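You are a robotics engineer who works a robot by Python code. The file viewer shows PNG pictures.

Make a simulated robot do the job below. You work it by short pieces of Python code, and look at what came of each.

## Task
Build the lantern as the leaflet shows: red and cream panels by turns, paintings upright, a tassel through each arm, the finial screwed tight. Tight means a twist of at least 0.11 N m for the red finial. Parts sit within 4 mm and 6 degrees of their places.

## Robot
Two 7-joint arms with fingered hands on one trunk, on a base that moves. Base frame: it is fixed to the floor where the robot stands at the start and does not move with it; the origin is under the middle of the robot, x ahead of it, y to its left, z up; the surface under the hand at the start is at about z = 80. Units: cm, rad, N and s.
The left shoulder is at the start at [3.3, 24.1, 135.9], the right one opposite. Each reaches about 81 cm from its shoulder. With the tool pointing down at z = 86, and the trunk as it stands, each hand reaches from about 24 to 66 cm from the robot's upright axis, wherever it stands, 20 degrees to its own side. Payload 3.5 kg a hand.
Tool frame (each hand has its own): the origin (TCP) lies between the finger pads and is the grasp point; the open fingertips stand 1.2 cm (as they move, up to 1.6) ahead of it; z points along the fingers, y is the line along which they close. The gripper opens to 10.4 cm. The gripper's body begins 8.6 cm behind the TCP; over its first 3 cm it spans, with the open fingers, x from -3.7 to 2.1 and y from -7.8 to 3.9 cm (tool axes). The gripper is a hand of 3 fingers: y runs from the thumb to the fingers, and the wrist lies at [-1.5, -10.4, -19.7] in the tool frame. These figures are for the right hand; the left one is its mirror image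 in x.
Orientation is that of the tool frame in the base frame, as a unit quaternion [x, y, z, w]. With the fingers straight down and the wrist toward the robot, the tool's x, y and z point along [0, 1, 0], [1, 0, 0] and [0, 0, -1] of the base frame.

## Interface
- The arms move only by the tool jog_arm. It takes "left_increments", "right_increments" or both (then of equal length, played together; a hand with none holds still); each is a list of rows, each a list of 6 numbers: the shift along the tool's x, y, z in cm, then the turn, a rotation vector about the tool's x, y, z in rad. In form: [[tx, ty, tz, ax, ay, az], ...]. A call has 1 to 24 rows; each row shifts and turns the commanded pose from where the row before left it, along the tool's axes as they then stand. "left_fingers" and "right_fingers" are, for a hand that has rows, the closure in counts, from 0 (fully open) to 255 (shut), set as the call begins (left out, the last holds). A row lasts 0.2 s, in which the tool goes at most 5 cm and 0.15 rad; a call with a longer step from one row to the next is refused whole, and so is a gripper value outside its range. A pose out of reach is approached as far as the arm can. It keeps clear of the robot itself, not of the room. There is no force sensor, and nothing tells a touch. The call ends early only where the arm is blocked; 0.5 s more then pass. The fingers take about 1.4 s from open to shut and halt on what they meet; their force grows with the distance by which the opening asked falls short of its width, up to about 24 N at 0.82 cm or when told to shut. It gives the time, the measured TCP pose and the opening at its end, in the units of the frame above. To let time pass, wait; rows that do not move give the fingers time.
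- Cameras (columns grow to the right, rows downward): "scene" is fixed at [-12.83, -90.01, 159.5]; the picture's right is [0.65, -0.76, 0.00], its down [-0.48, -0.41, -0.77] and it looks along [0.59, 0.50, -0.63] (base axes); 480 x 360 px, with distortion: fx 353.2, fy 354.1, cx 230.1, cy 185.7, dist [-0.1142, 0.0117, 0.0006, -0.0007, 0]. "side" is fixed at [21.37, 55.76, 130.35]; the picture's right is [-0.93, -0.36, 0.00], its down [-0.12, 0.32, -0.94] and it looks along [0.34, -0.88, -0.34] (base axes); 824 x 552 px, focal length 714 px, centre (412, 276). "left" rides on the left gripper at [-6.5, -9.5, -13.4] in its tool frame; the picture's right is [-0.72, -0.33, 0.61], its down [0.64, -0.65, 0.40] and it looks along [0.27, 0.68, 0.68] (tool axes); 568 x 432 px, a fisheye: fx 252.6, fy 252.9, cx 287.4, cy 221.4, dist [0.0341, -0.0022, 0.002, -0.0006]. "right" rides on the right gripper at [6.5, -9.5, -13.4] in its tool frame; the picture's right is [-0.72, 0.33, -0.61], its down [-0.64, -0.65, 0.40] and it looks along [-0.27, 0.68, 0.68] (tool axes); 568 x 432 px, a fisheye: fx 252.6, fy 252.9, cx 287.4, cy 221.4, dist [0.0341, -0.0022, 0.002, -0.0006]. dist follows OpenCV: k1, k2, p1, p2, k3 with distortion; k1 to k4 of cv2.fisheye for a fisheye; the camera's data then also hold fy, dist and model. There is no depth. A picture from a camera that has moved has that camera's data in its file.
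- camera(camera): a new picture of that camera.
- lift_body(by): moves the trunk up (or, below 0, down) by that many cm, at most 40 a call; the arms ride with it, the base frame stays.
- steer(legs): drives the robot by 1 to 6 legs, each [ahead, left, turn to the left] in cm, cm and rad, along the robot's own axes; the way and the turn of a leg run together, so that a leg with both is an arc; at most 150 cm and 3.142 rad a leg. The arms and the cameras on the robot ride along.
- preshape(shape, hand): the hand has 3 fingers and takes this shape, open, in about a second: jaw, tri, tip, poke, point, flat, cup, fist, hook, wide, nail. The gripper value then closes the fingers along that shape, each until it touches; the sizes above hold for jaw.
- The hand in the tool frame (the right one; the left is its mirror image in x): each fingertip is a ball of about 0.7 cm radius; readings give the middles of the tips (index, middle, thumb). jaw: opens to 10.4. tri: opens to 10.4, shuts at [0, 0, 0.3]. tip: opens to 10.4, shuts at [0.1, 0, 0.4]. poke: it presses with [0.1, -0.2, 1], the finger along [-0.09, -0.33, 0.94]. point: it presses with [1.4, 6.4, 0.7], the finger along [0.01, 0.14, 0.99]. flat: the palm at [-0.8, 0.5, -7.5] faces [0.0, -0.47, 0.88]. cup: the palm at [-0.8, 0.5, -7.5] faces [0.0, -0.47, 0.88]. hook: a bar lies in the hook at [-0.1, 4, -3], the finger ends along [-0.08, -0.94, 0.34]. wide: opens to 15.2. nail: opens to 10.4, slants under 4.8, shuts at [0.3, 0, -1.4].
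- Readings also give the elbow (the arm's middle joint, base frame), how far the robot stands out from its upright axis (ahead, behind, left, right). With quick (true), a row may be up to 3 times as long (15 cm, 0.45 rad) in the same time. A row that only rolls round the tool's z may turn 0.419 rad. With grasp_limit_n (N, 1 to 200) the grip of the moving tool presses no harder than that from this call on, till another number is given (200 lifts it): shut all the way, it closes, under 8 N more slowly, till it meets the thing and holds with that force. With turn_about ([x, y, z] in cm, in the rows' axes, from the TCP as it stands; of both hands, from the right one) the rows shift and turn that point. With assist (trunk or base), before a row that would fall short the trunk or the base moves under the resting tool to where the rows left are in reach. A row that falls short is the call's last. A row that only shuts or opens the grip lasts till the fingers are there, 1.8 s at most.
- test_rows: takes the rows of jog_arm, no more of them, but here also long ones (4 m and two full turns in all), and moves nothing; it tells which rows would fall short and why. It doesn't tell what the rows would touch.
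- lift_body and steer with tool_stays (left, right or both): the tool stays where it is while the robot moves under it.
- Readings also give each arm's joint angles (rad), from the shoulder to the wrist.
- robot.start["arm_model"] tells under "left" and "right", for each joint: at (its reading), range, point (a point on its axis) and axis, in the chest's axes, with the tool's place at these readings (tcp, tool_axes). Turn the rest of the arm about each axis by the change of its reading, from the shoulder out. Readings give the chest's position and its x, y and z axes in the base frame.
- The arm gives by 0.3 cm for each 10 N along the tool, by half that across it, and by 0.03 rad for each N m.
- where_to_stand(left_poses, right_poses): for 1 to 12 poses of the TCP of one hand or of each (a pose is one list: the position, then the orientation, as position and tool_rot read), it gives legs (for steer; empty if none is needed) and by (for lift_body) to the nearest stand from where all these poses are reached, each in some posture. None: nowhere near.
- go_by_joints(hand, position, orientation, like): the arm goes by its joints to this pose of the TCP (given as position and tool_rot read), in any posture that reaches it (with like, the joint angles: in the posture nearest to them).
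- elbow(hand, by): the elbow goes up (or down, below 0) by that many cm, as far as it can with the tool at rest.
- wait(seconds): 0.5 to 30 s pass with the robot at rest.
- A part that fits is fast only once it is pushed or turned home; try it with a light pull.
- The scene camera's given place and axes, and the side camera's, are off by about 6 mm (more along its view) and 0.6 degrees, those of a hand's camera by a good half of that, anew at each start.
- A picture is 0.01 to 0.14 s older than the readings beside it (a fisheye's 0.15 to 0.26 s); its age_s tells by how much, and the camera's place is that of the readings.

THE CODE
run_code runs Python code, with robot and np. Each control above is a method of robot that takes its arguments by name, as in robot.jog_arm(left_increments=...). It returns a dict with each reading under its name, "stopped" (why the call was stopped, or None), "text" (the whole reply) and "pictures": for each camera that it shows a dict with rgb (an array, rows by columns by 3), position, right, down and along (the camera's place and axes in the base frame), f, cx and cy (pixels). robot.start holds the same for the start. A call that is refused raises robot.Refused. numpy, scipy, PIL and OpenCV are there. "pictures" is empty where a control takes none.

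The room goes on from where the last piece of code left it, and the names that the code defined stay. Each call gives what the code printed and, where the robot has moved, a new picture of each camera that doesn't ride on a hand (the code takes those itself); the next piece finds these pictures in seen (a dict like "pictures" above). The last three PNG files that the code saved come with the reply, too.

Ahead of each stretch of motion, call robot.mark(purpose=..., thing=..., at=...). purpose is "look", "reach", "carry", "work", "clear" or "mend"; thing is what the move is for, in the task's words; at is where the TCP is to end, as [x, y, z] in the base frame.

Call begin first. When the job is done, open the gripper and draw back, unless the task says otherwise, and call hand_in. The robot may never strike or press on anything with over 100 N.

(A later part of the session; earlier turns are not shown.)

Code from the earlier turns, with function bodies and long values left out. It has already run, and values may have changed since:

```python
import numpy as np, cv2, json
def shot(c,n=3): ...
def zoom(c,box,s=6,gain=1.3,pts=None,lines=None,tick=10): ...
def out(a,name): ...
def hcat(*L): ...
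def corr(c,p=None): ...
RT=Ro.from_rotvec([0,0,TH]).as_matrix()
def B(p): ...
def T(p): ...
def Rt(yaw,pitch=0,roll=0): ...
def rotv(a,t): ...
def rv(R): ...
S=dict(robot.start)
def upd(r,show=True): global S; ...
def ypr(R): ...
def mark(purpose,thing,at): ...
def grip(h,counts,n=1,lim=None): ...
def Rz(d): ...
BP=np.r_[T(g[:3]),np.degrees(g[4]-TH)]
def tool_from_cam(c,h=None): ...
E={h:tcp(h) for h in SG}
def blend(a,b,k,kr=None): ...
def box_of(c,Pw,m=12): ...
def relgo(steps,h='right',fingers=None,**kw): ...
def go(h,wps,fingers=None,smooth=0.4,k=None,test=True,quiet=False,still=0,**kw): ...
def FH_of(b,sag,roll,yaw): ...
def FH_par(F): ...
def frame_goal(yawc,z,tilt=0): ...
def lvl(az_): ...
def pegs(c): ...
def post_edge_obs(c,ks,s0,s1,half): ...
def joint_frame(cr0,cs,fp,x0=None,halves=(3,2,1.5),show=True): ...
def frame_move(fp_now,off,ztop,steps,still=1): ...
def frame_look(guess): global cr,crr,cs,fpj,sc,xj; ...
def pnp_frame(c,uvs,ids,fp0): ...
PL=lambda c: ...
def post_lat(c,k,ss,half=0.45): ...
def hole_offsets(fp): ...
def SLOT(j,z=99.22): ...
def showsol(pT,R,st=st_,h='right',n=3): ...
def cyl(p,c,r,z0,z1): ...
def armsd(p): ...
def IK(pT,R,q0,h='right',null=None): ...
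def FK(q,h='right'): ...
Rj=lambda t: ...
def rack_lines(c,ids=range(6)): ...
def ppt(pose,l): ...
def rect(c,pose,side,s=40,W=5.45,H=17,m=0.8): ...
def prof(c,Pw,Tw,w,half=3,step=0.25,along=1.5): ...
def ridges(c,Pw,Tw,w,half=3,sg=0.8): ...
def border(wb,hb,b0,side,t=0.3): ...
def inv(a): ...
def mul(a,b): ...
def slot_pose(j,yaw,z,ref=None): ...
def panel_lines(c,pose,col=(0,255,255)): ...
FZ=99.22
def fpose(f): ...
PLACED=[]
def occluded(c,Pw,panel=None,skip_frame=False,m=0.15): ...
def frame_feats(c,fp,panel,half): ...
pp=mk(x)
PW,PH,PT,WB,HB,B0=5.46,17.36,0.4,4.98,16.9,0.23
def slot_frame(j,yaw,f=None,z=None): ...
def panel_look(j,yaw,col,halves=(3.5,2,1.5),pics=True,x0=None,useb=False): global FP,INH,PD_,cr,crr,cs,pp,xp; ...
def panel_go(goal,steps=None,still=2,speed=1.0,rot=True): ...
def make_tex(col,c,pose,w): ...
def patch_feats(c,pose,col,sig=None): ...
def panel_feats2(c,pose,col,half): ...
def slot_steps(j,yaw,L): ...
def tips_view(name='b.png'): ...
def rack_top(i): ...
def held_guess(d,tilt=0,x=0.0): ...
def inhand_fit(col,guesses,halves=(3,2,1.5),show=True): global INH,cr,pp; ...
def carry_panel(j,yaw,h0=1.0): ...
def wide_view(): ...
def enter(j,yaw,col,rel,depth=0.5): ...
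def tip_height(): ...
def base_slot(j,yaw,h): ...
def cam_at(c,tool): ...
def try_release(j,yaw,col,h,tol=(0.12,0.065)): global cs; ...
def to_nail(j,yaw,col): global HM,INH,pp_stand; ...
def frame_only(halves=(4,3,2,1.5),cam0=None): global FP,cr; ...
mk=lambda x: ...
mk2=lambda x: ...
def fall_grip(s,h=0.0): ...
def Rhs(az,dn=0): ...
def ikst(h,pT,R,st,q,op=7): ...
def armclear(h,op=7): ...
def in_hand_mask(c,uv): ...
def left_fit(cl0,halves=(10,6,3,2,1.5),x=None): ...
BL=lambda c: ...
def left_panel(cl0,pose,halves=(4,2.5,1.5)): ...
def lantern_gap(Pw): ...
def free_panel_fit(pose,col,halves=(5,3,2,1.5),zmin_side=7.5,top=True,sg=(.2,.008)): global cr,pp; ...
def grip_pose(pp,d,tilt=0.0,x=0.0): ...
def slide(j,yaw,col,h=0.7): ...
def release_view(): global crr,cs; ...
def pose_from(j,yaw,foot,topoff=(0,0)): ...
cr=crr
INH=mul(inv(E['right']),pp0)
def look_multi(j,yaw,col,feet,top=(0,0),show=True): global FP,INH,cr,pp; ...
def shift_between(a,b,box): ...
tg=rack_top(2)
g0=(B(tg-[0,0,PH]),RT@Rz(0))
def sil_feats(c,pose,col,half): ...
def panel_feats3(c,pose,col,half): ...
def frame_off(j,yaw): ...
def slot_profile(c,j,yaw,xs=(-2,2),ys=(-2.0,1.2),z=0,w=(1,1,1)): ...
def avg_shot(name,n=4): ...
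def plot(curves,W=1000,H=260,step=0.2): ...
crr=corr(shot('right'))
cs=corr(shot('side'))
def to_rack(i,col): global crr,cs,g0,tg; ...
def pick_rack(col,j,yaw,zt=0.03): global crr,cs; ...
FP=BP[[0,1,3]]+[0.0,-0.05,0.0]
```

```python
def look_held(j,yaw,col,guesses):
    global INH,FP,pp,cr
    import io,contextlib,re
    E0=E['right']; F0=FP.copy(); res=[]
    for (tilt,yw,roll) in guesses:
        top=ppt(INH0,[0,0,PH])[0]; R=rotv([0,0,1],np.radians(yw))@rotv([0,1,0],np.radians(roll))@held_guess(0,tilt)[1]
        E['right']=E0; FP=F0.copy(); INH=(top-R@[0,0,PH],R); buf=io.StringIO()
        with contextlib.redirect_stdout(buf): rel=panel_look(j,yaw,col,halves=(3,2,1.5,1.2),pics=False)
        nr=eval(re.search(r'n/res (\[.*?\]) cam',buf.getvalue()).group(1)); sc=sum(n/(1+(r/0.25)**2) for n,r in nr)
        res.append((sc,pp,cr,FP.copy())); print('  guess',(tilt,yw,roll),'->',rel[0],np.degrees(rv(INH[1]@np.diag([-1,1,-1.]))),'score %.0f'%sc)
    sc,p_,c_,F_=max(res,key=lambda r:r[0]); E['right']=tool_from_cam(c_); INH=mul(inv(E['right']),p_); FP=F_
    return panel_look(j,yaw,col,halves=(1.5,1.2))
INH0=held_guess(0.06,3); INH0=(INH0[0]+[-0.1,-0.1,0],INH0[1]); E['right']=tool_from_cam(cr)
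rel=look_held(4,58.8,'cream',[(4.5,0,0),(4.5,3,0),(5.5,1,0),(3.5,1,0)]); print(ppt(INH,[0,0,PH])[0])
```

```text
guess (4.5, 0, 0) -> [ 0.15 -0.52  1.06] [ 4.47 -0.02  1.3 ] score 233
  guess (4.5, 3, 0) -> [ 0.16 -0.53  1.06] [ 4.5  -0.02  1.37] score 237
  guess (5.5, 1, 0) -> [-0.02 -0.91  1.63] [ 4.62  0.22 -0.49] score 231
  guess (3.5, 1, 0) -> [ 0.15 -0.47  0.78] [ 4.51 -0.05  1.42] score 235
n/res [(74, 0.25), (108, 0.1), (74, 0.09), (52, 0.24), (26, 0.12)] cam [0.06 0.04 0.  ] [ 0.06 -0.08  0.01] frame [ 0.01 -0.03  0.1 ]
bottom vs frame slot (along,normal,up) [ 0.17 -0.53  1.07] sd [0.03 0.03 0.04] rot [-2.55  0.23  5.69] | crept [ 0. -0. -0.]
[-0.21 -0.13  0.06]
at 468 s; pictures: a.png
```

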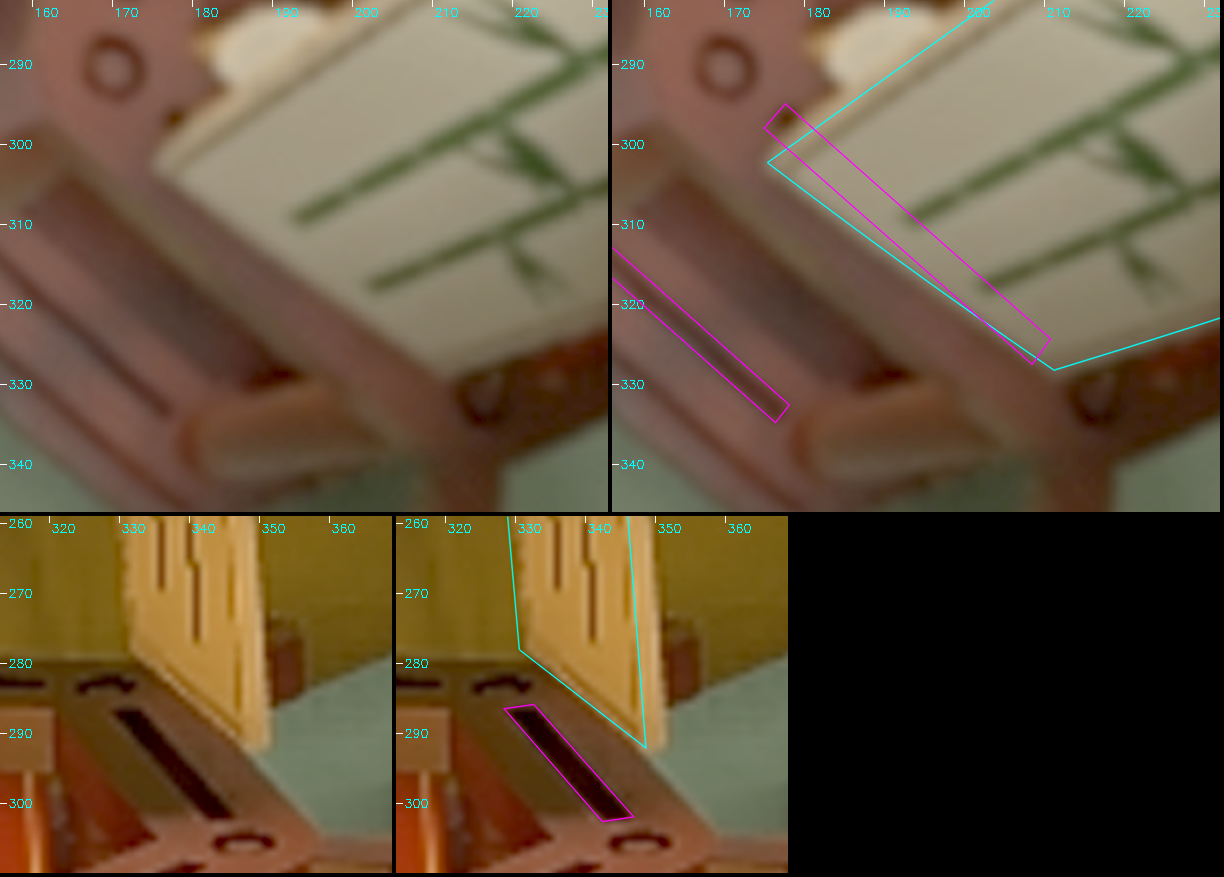

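```python
panel_go(slot_frame(4,58.8,z=FZ+0.3),still=2)
rel=panel_look(4,58.8,'cream'); print(S['right_fingertips'],ppt(INH,[0,0,PH])[0])
```

```text
right t=469.6 aim [ 59.79   1.58 116.95] read-aim [-0.4  -0.08  0.09] [-0.5  -0.26 -0.19] w 0.0 q [ 1.17  0.92 -1.02  2.01  1.2  -1.16  0.3 ] elb [ 45.81 -34.92 128.66]
n/res [(77, 0.18), (107, 0.1), (78, 0.08), (55, 0.14), (25, 0.19)] cam [-0.11  0.06 -0.1 ] [-0.13 -0.03  0.16] frame [-0.   -0.05 -0.  ]
bottom vs frame slot (along,normal,up) [0.07 0.16 0.24] sd [0.03 0.02 0.04] rot [ 1.05 -0.35 -7.27] | crept [-0.15  0.33  0.02]
[[0.44, 0.69, 0.33], [-1.15, 0.54, 0.42], [-0.02, -0.72, 0.33]] [-0.2  -0.12  0.05]
at 470 s; pictures: scene, side, a.png
```

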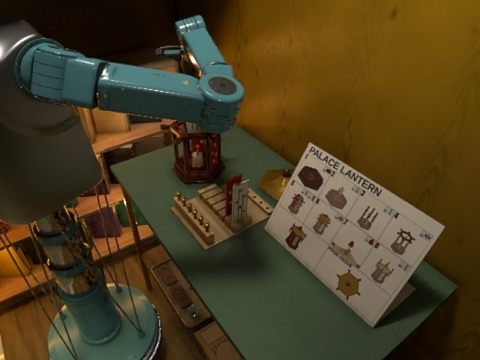

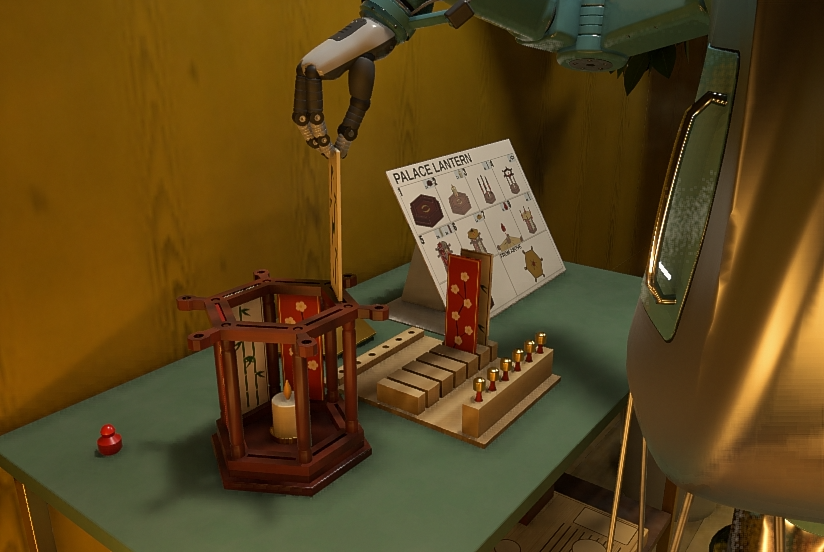

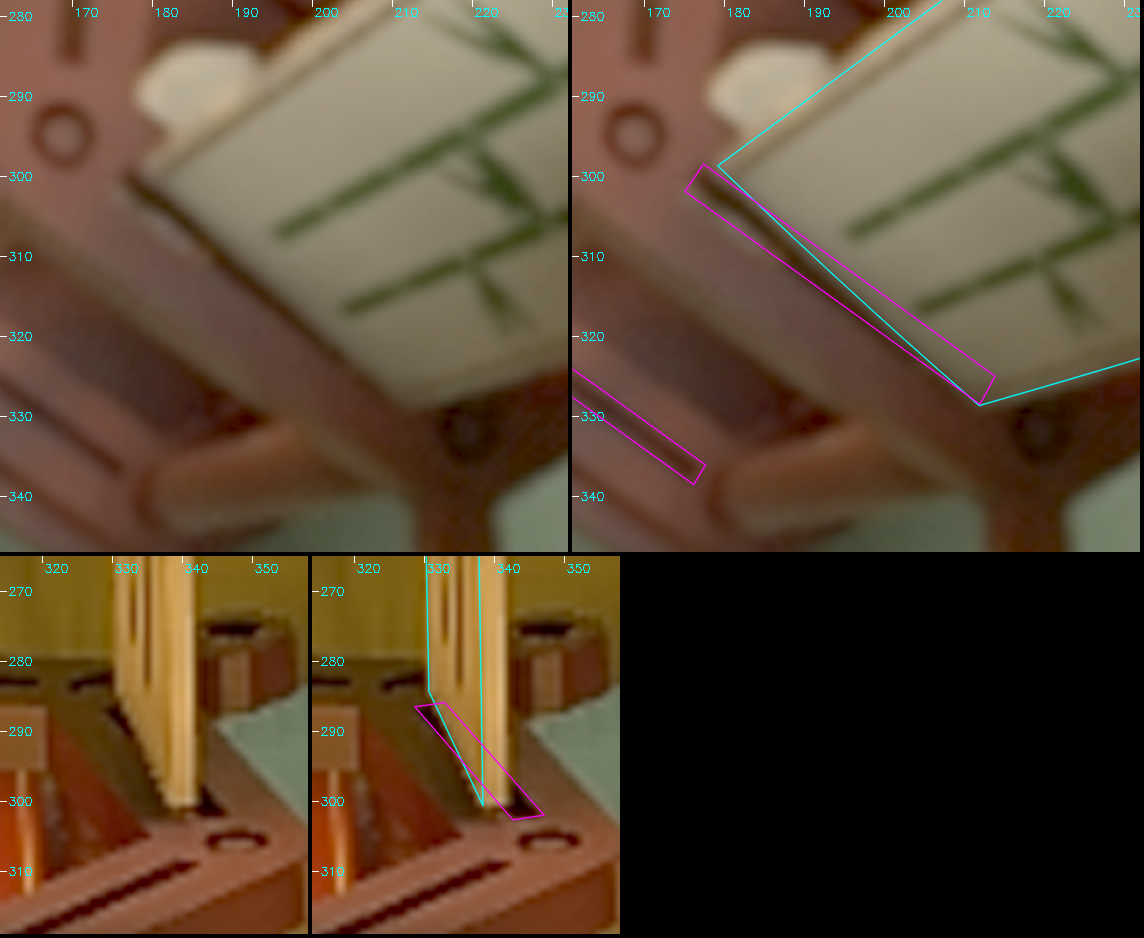

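```python
import io,contextlib
def quiet(f,*a,**k):
    buf=io.StringIO()
    with contextlib.redirect_stdout(buf): return f(*a,**k)
for k_ in range(3):
    upd(robot.wait(seconds=0.5)); E['right']=tool_from_cam(cr)
    rel=quiet(panel_look,4,58.8,'cream',halves=(4,3,2,1.5),pics=(k_==2))
    print('t=%.1f'%S['clock'],rel[0],np.degrees(rv(rel[1])),'in hand',np.degrees(rv(INH[1]@np.diag([-1,1,-1.]))),S['right_fingertips'])
```

```text
t=470.1 [0.1  0.14 0.24] [ 1.04 -0.44 -7.34] in hand [ 3.3  -0.81  8.64] [[0.44, 0.69, 0.33], [-1.15, 0.54, 0.42], [-0.02, -0.72, 0.33]]
t=470.6 [0.1  0.16 0.23] [ 1.13 -0.45 -7.02] in hand [ 3.19 -0.84  8.35] [[0.45, 0.61, 0.43], [-0.9, 0.49, 0.39], [-0.02, -0.72, 0.33]]
t=471.1 [0.05 0.15 0.26] [ 1.11 -0.45 -6.6 ] in hand [ 3.26 -0.85  7.89] [[0.45, 0.61, 0.43], [-0.93, 0.5, 0.29], [-0.02, -0.72, 0.33]]
at 471 s; pictures: scene, side, a.png
```

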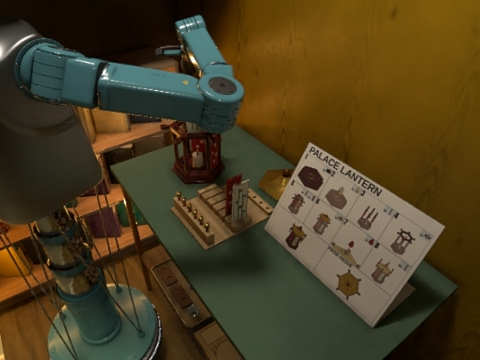

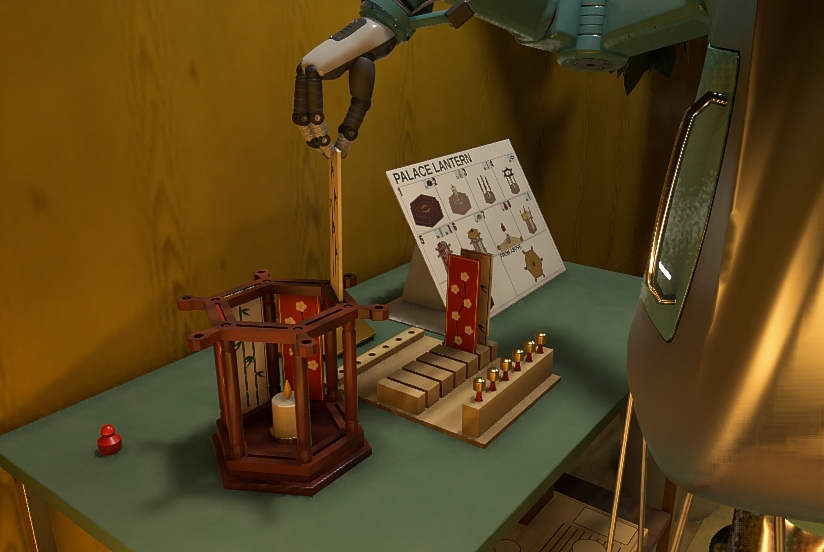

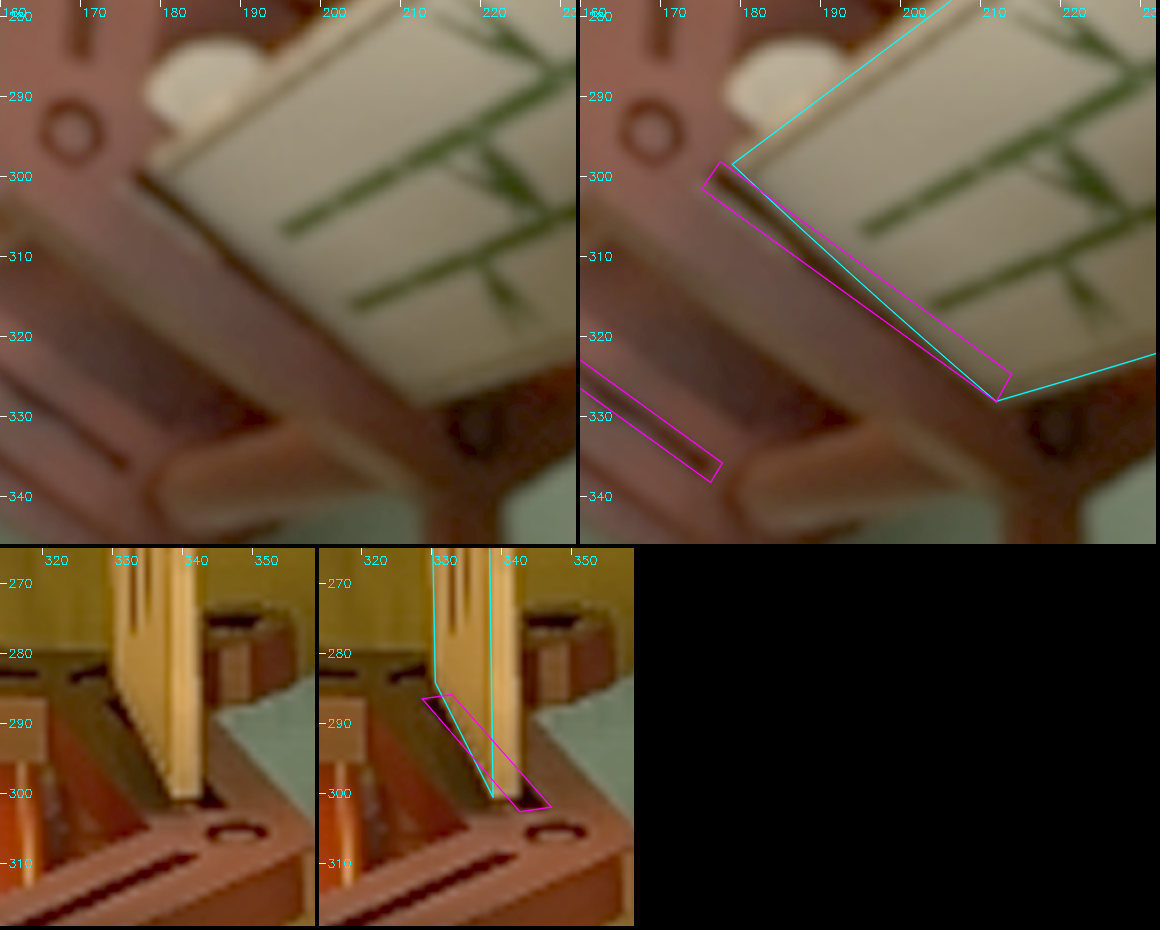

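```python
g=slot_frame(4,58.8,z=FZ+0.25); g=(g[0],RT@Rz(-0.8)@RT.T@g[1])
panel_go(g,still=1)
rel=panel_look(4,58.8,'cream',halves=(4,3,2,1.5)); print(S['right_fingertips'],np.degrees(rv(INH[1]@np.diag([-1,1,-1.]))))
```

```text
right t=472.6 aim [ 59.81   1.51 116.88] read-aim [-0.06  0.13  0.06] [-0.36 -0.13 -0.41] w 0.0 q [ 1.18  0.9  -1.02  1.94  1.3  -1.16  0.15] elb [ 46.35 -34.63 128.74]
n/res [(78, 0.24), (106, 0.11), (78, 0.15), (51, 0.17), (23, 0.14)] cam [-0.03 -0.18 -0.1 ] [-0.28  0.19  0.19] frame [ 0.01 -0.05  0.03]
bottom vs frame slot (along,normal,up) [0.13 0.09 0.19] sd [0.03 0.03 0.08] rot [ 0.24 -0.54 -3.67] | crept [-0.21  0.11  0.19]
[[0.43, 0.7, 0.44], [-1.38, 0.41, 0.27], [-0.02, -0.72, 0.33]] [ 3.01 -1.41 10.32]
at 473 s; pictures: scene, side, a.png
```

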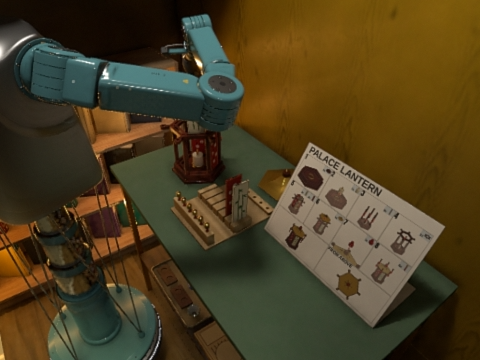

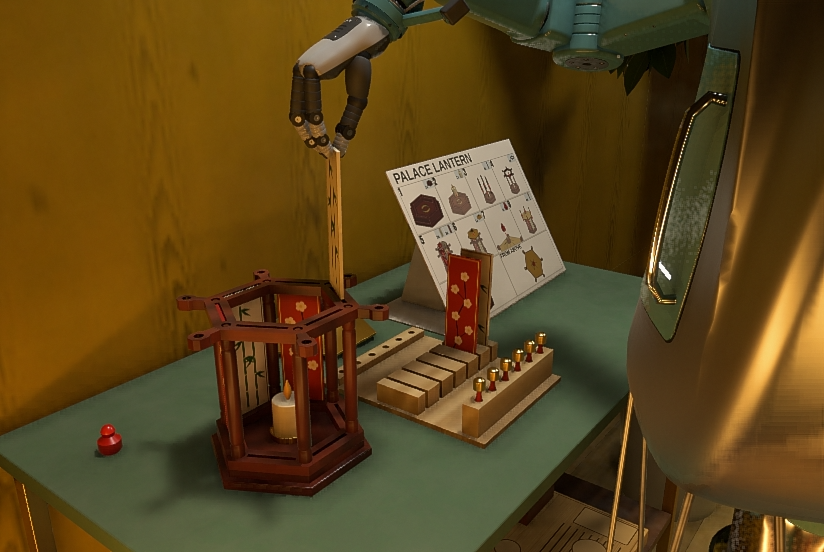

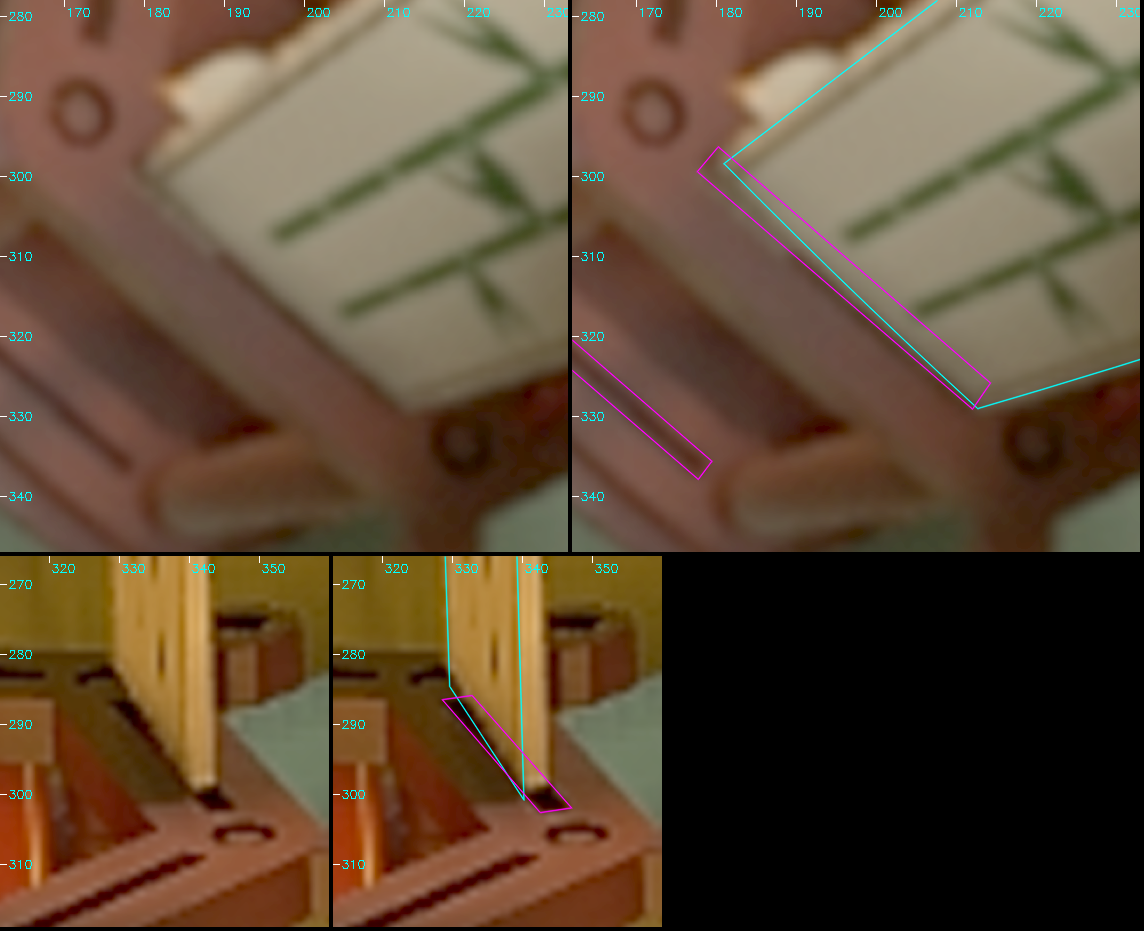

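```python
sf=slot_frame(4,58.8)
g=mul(sf,(np.array([-0.08,0.03,0.36]),Rz(-1.0)@rotv([0,1,0],np.radians(3.0))))
panel_go(g,still=1)
def corners(j,yaw):
    r=mul(inv(slot_frame(j,yaw)),pp); print('corners L,R',ppt(r,[[-PW/2,0,0],[PW/2,0,0]]).round(2).tolist(),'in hand',np.degrees(rv(INH[1]@np.diag([-1,1,-1.]))),ppt(INH,[0,0,PH])[0],S['right_fingertips']); return ppt(r,[[-PW/2,0,0],[PW/2,0,0]])
rel=panel_look(4,58.8,'cream',halves=(4,3,2,1.5)); cn=corners(4,58.8)
```

```text
right t=473.7 aim [ 60.47   1.05 117.16] read-aim [-0.04  0.11  0.13] [ 0.04 -0.32  0.14] w 0.0 q [ 1.17  0.91 -0.99  1.85  1.44 -1.15  0.01] elb [ 45.76 -34.61 128.99]
n/res [(72, 0.23), (107, 0.1), (77, 0.08), (54, 0.15), (24, 0.1)] cam [-0.23 -0.06  0.04] [ 0.11  0.37 -0.16] frame [-0.   -0.05 -0.02]
bottom vs frame slot (along,normal,up) [-0.2  -0.09  0.5 ] sd [0.03 0.02 0.03] rot [-0.4   3.    0.05] | crept [ 0.14 -0.24 -0.19]
corners L,R [[-2.93, -0.09, 0.64], [2.53, -0.09, 0.35]] in hand [ 3.77 -1.05  9.35] [-0.17 -0.09  0.05] [[0.43, 0.7, 0.44], [-1.08, 0.44, 0.44], [-0.02, -0.72, 0.33]]
at 474 s; pictures: scene, side, a.png
```

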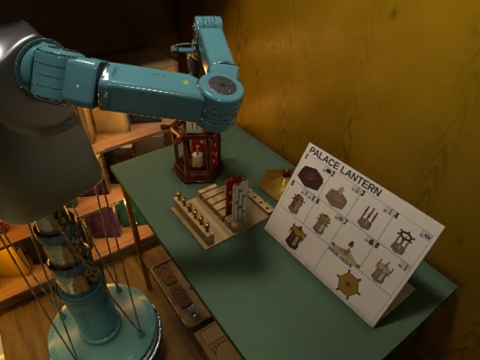

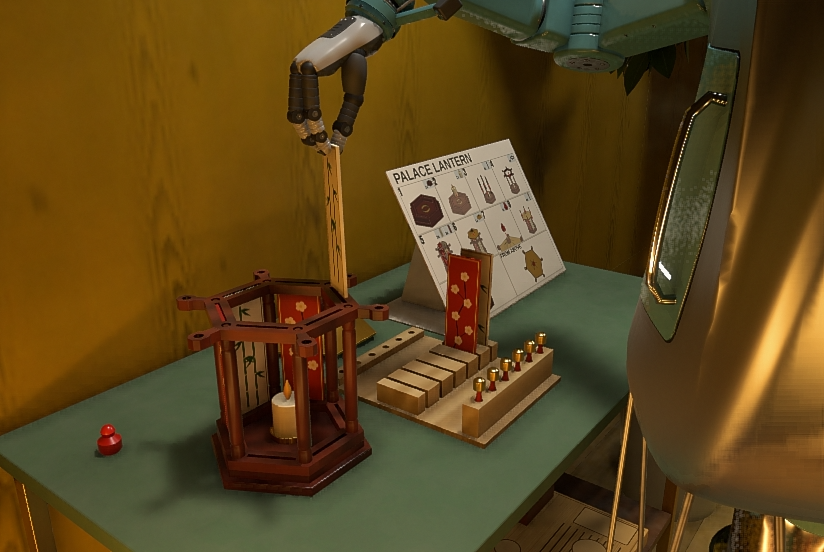

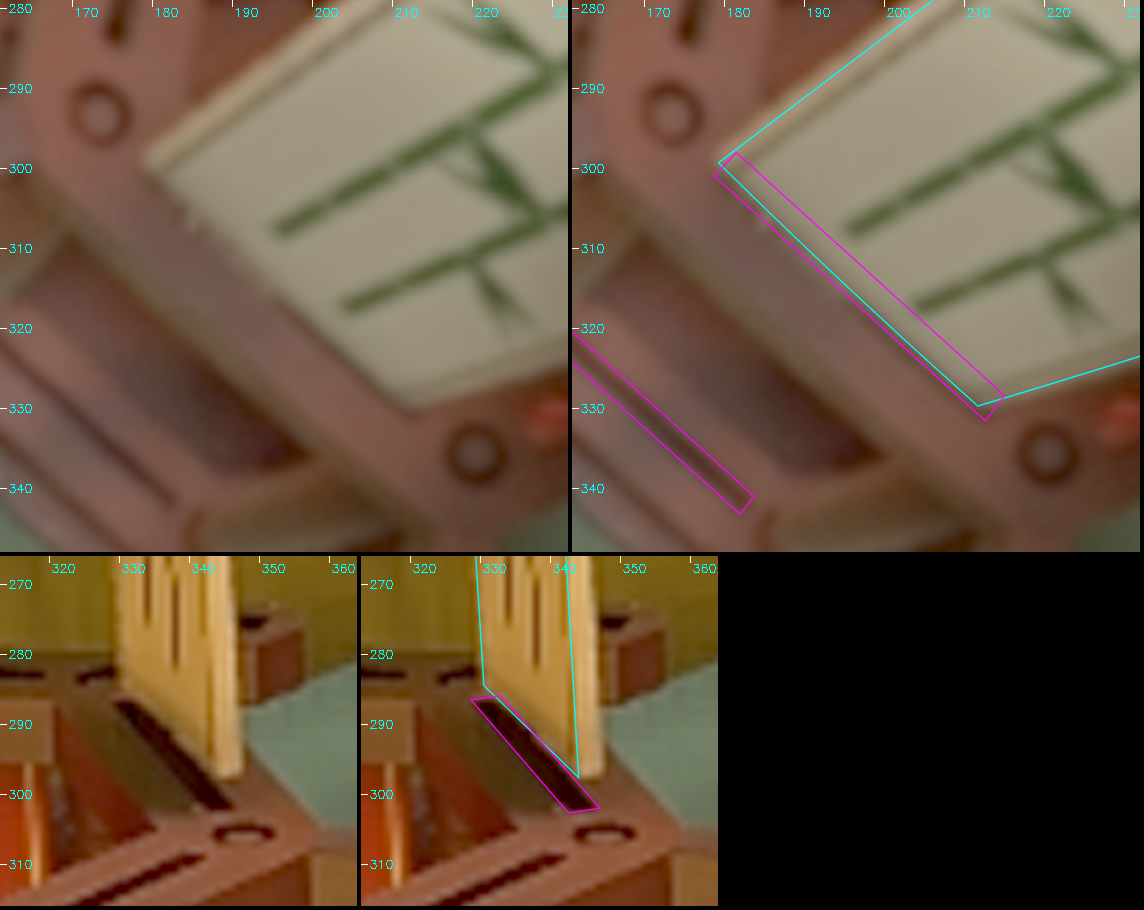

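```python
E['right']=tool_from_cam(cr)
relgo(slot_steps(4,58.8,[[0.12,0.07,-0.25],[0.04,0,-0.25],[0,0,-0.2],[0,0,0]]))
rel=panel_look(4,58.8,'cream',halves=(4,3,2,1.5)); cn=corners(4,58.8)
```

```text
right t=475.0 aim [ 60.55   1.14 116.42] read-aim [ 0.06 -0.12  0.03] w 0.0 [[0.44, 0.73, 0.28], [-1.23, 0.47, 0.24], [-0.02, -0.72, 0.33]]
n/res [(73, 0.28), (96, 0.14), (66, 0.07), (45, 0.19), (23, 0.28)] cam [0.01 0.02 0.09] [ 0.65 -0.73 -1.63] frame [-0.22  0.07  2.13]
bottom vs frame slot (along,normal,up) [-0.14  0.02 -0.16] sd [0.03 0.03 0.03] rot [-0.41  2.63  2.15] | crept [ 0.1   0.   -0.12]
  at frame top [-0.13  0.02]  bottom vs base slot [-0.11 -0.04 16.08] yaw 4.28
corners L,R [[-2.87, -0.09, -0.03], [2.59, 0.12, -0.28]] in hand [ 3.62 -0.77  6.88] [-0.13 -0.14 -0.07] [[0.44, 0.73, 0.28], [-1.23, 0.47, 0.24], [-0.02, -0.72, 0.33]]
at 475 s; pictures: scene, side, a.png
```

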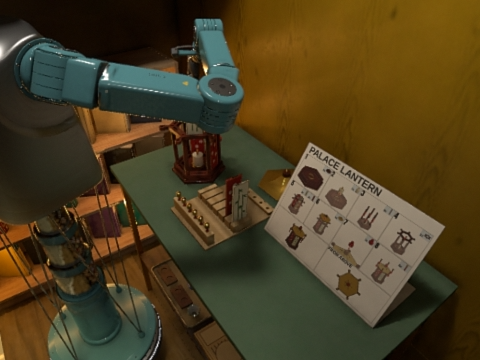

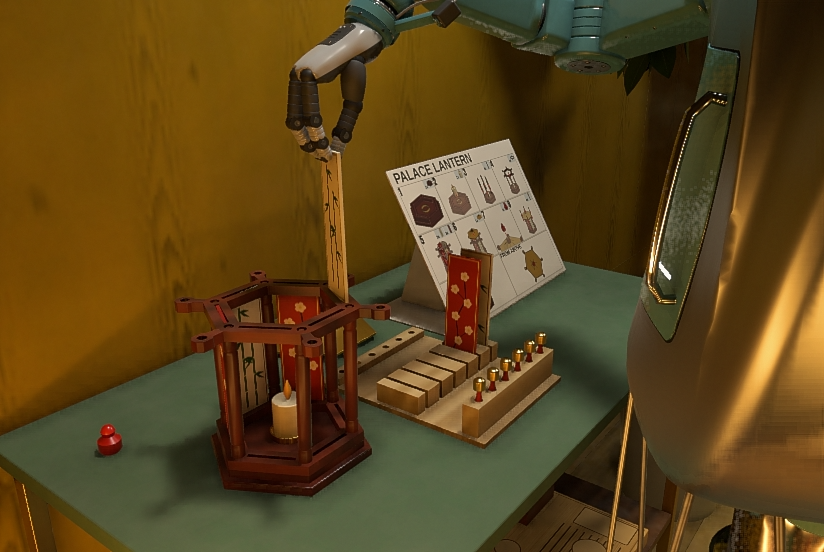

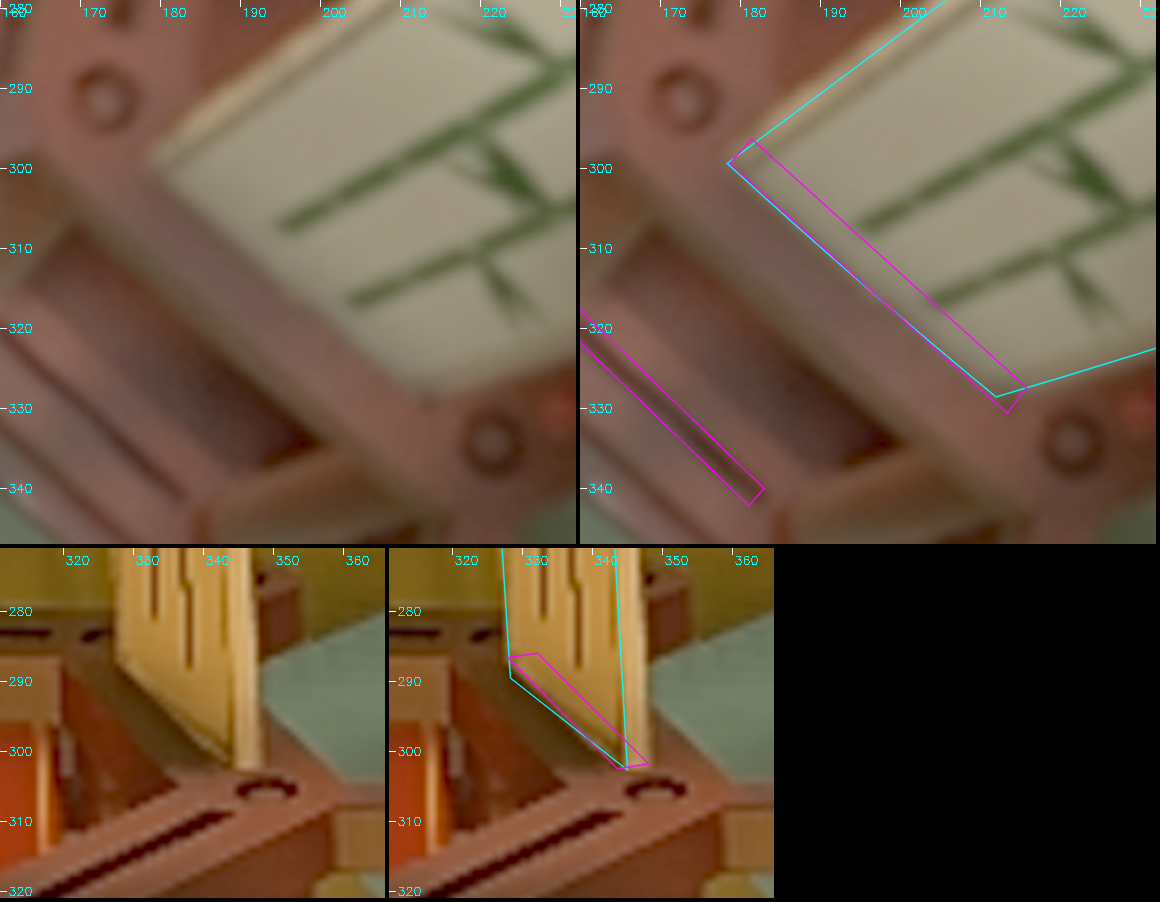

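```python
F0=BP[[0,1,3]]+[0,-0.05,0]; sf=slot_frame(4,58.8,f=F0)
g1=mul(sf,(np.array([0.04,0.0,-0.1]),Rz(0.5)@rotv([0,1,0],np.radians(2.6))))
g2=mul(sf,(np.array([0.02,0.0,-0.85]),Rz(0.5)@rotv([0,1,0],np.radians(1.8))))
E['right']=tool_from_cam(cr); t1,t2=mul(g1,inv(INH)),mul(g2,inv(INH)); print(T(E['right'][0]),ypr(E['right'][1]),T(t1[0]),ypr(t1[1]))
go('right',[(T(t1[0]),t1[1],0.5,0.04),(T(t2[0]),t2[1],0.3)],smooth=0.2,still=2,k=0)
FP=F0.copy()
rel=panel_look(4,58.8,'cream',halves=(4,3,2,1.5)); cn=corners(4,58.8)
```

```text
[ 60.45   1.34 116.35] [69.8   3.61  3.22] [ 60.53   1.12 116.41] [66.01  3.96  3.14]
right t=477.4 aim [ 60.3    1.25 115.67] read-aim [ 0.14 -0.19  0.01] [ 0.07  0.51 -1.62] w 0.0 q [ 1.14  0.92 -1.01  1.9   1.34 -1.11  0.11] elb [ 45.62 -34.88 127.87]
n/res [(72, 0.22), (99, 0.12), (72, 0.08), (47, 0.21), (22, 0.19)] cam [ 0.15 -0.03  0.01] [-1.06  0.53  1.78] frame [-0.04 -0.16  1.06]
bottom vs frame slot (along,normal,up) [-0.13 -0.01 -0.95] sd [0.03 0.03 0.07] rot [-0.17  2.49  1.28] | crept [0.13 0.01 0.14]
  at frame top [-0.09 -0.  ]  bottom vs base slot [ 0.04 -0.16 15.28] yaw 2.33
corners L,R [[-2.86, -0.07, -0.83], [2.59, 0.05, -1.07]] in hand [ 3.82 -0.61  3.03] [-0.01 -0.07  0.07] [[0.95, 0.73, 0.37], [-0.93, 0.58, 0.45], [0.08, -0.68, 0.28]]
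at 478 s; pictures: scene, side, a.png
```

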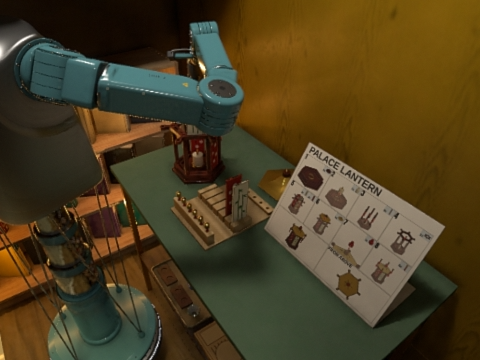

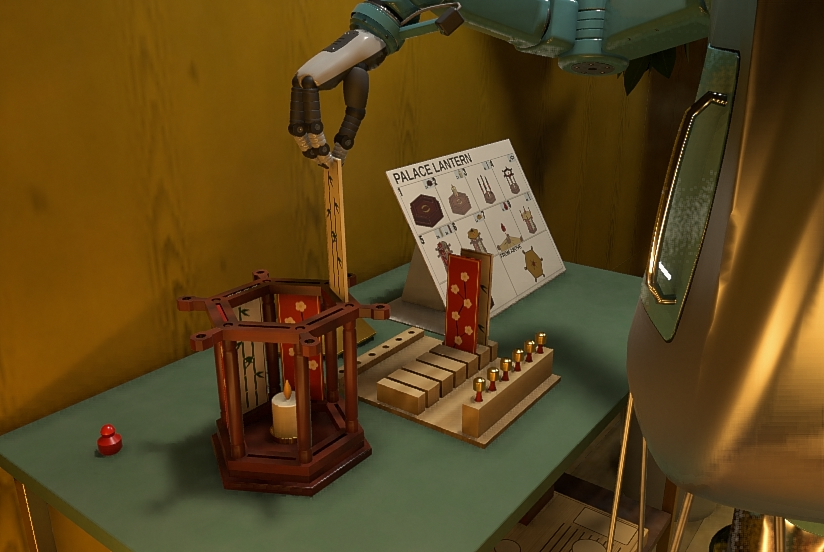

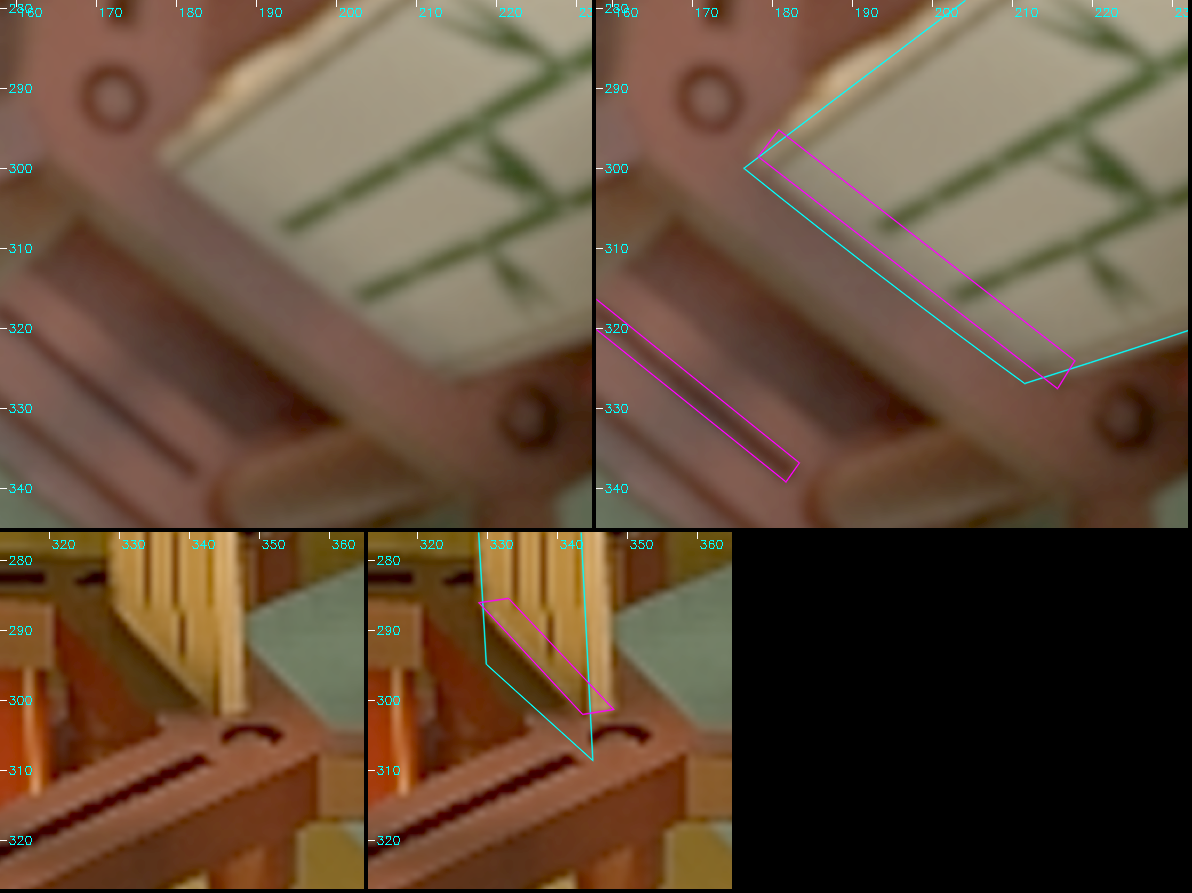

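```python
E['right']=tool_from_cam(cr); FP=F0.copy(); fo=frame_off(4,58.8)
INHm=(INH[0],INH[1]); 
g1=mul(sf,(np.array([0.0,0.0,-2.5]),Rz(0.8))); g2=pose_from(4,58.8,[0,-0.15,0.7],fo); g2=(g2[0],RT@Rz(0.8)@RT.T@g2[1])
t1,t2=mul(g1,inv(INH)),mul(g2,inv(INH)); print(ypr(E['right'][1]),T(t2[0]),ypr(t2[1]))
go('right',[(T(t1[0]),t1[1],0.8,0.03),(T(t2[0]),t2[1],2.3)],smooth=0.3,still=2,k=0)
INH0=INH
rel=look_held(4,58.8,'cream',[(4,3,-0.6),(3.3,8,-0.8)]); tips_view(); print(T(tool_from_cam(cr)[0]),ypr(tool_from_cam(cr)[1]),ppt(INH,[0,0,PH])[0],S['right_fingertips'])
```

```text
[64.    3.82  3.01] [ 59.9    1.42 101.12] [62.62  3.49  0.62]
right t=480.2 aim [ 59.9    1.42 101.12] read-aim [ 0.01  0.16 -0.04] [-0.06 -0.24  0.37] w 0.0 q [ 0.9   0.87 -1.15  1.81  1.02 -0.82  0.14] elb [ 43.73 -34.36 122.82]
  guess (4, 3, -0.6) -> [ -0.11   0.18 -16.  ] [ 4.36 -0.04  3.61] score 180
  guess (3.3, 8, -0.8) -> [ -0.1    0.2  -16.05] [ 4.34 -0.07  3.98] score 175
n/res [(45, 0.17), (95, 0.1), (59, 0.03), (0, 0), (15, 0.11)] cam [-0.    0.01 -0.  ] [ 0.04  0.01 -0.08] frame [0.06 0.03 0.45]
bottom vs frame slot (along,normal,up) [ -0.09   0.2  -16.01] sd [0.06 0.09 0.17] rot [-0.4   0.21  0.21] | crept [-0.01  0.01  0.01]
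  at frame top [-0.04  0.31]  bottom vs base slot [-0.    0.25  0.22] yaw 0.65
tips in panel frame (from top) [[-1.02  0.59  0.01]
 [ 0.79  0.6  -0.06]
 [-0.09 -0.65 -0.01]] over frame [1.36 1.28 1.34]
[ 60.01   1.69 100.91] [63.18  3.97  0.15] [-0.11  0.04  0.35] [[0.87, 0.69, 0.39], [-0.93, 0.58, 0.45], [0.02, -0.61, 0.31]]
at 480 s; pictures: scene, side, a.png, b.png
```

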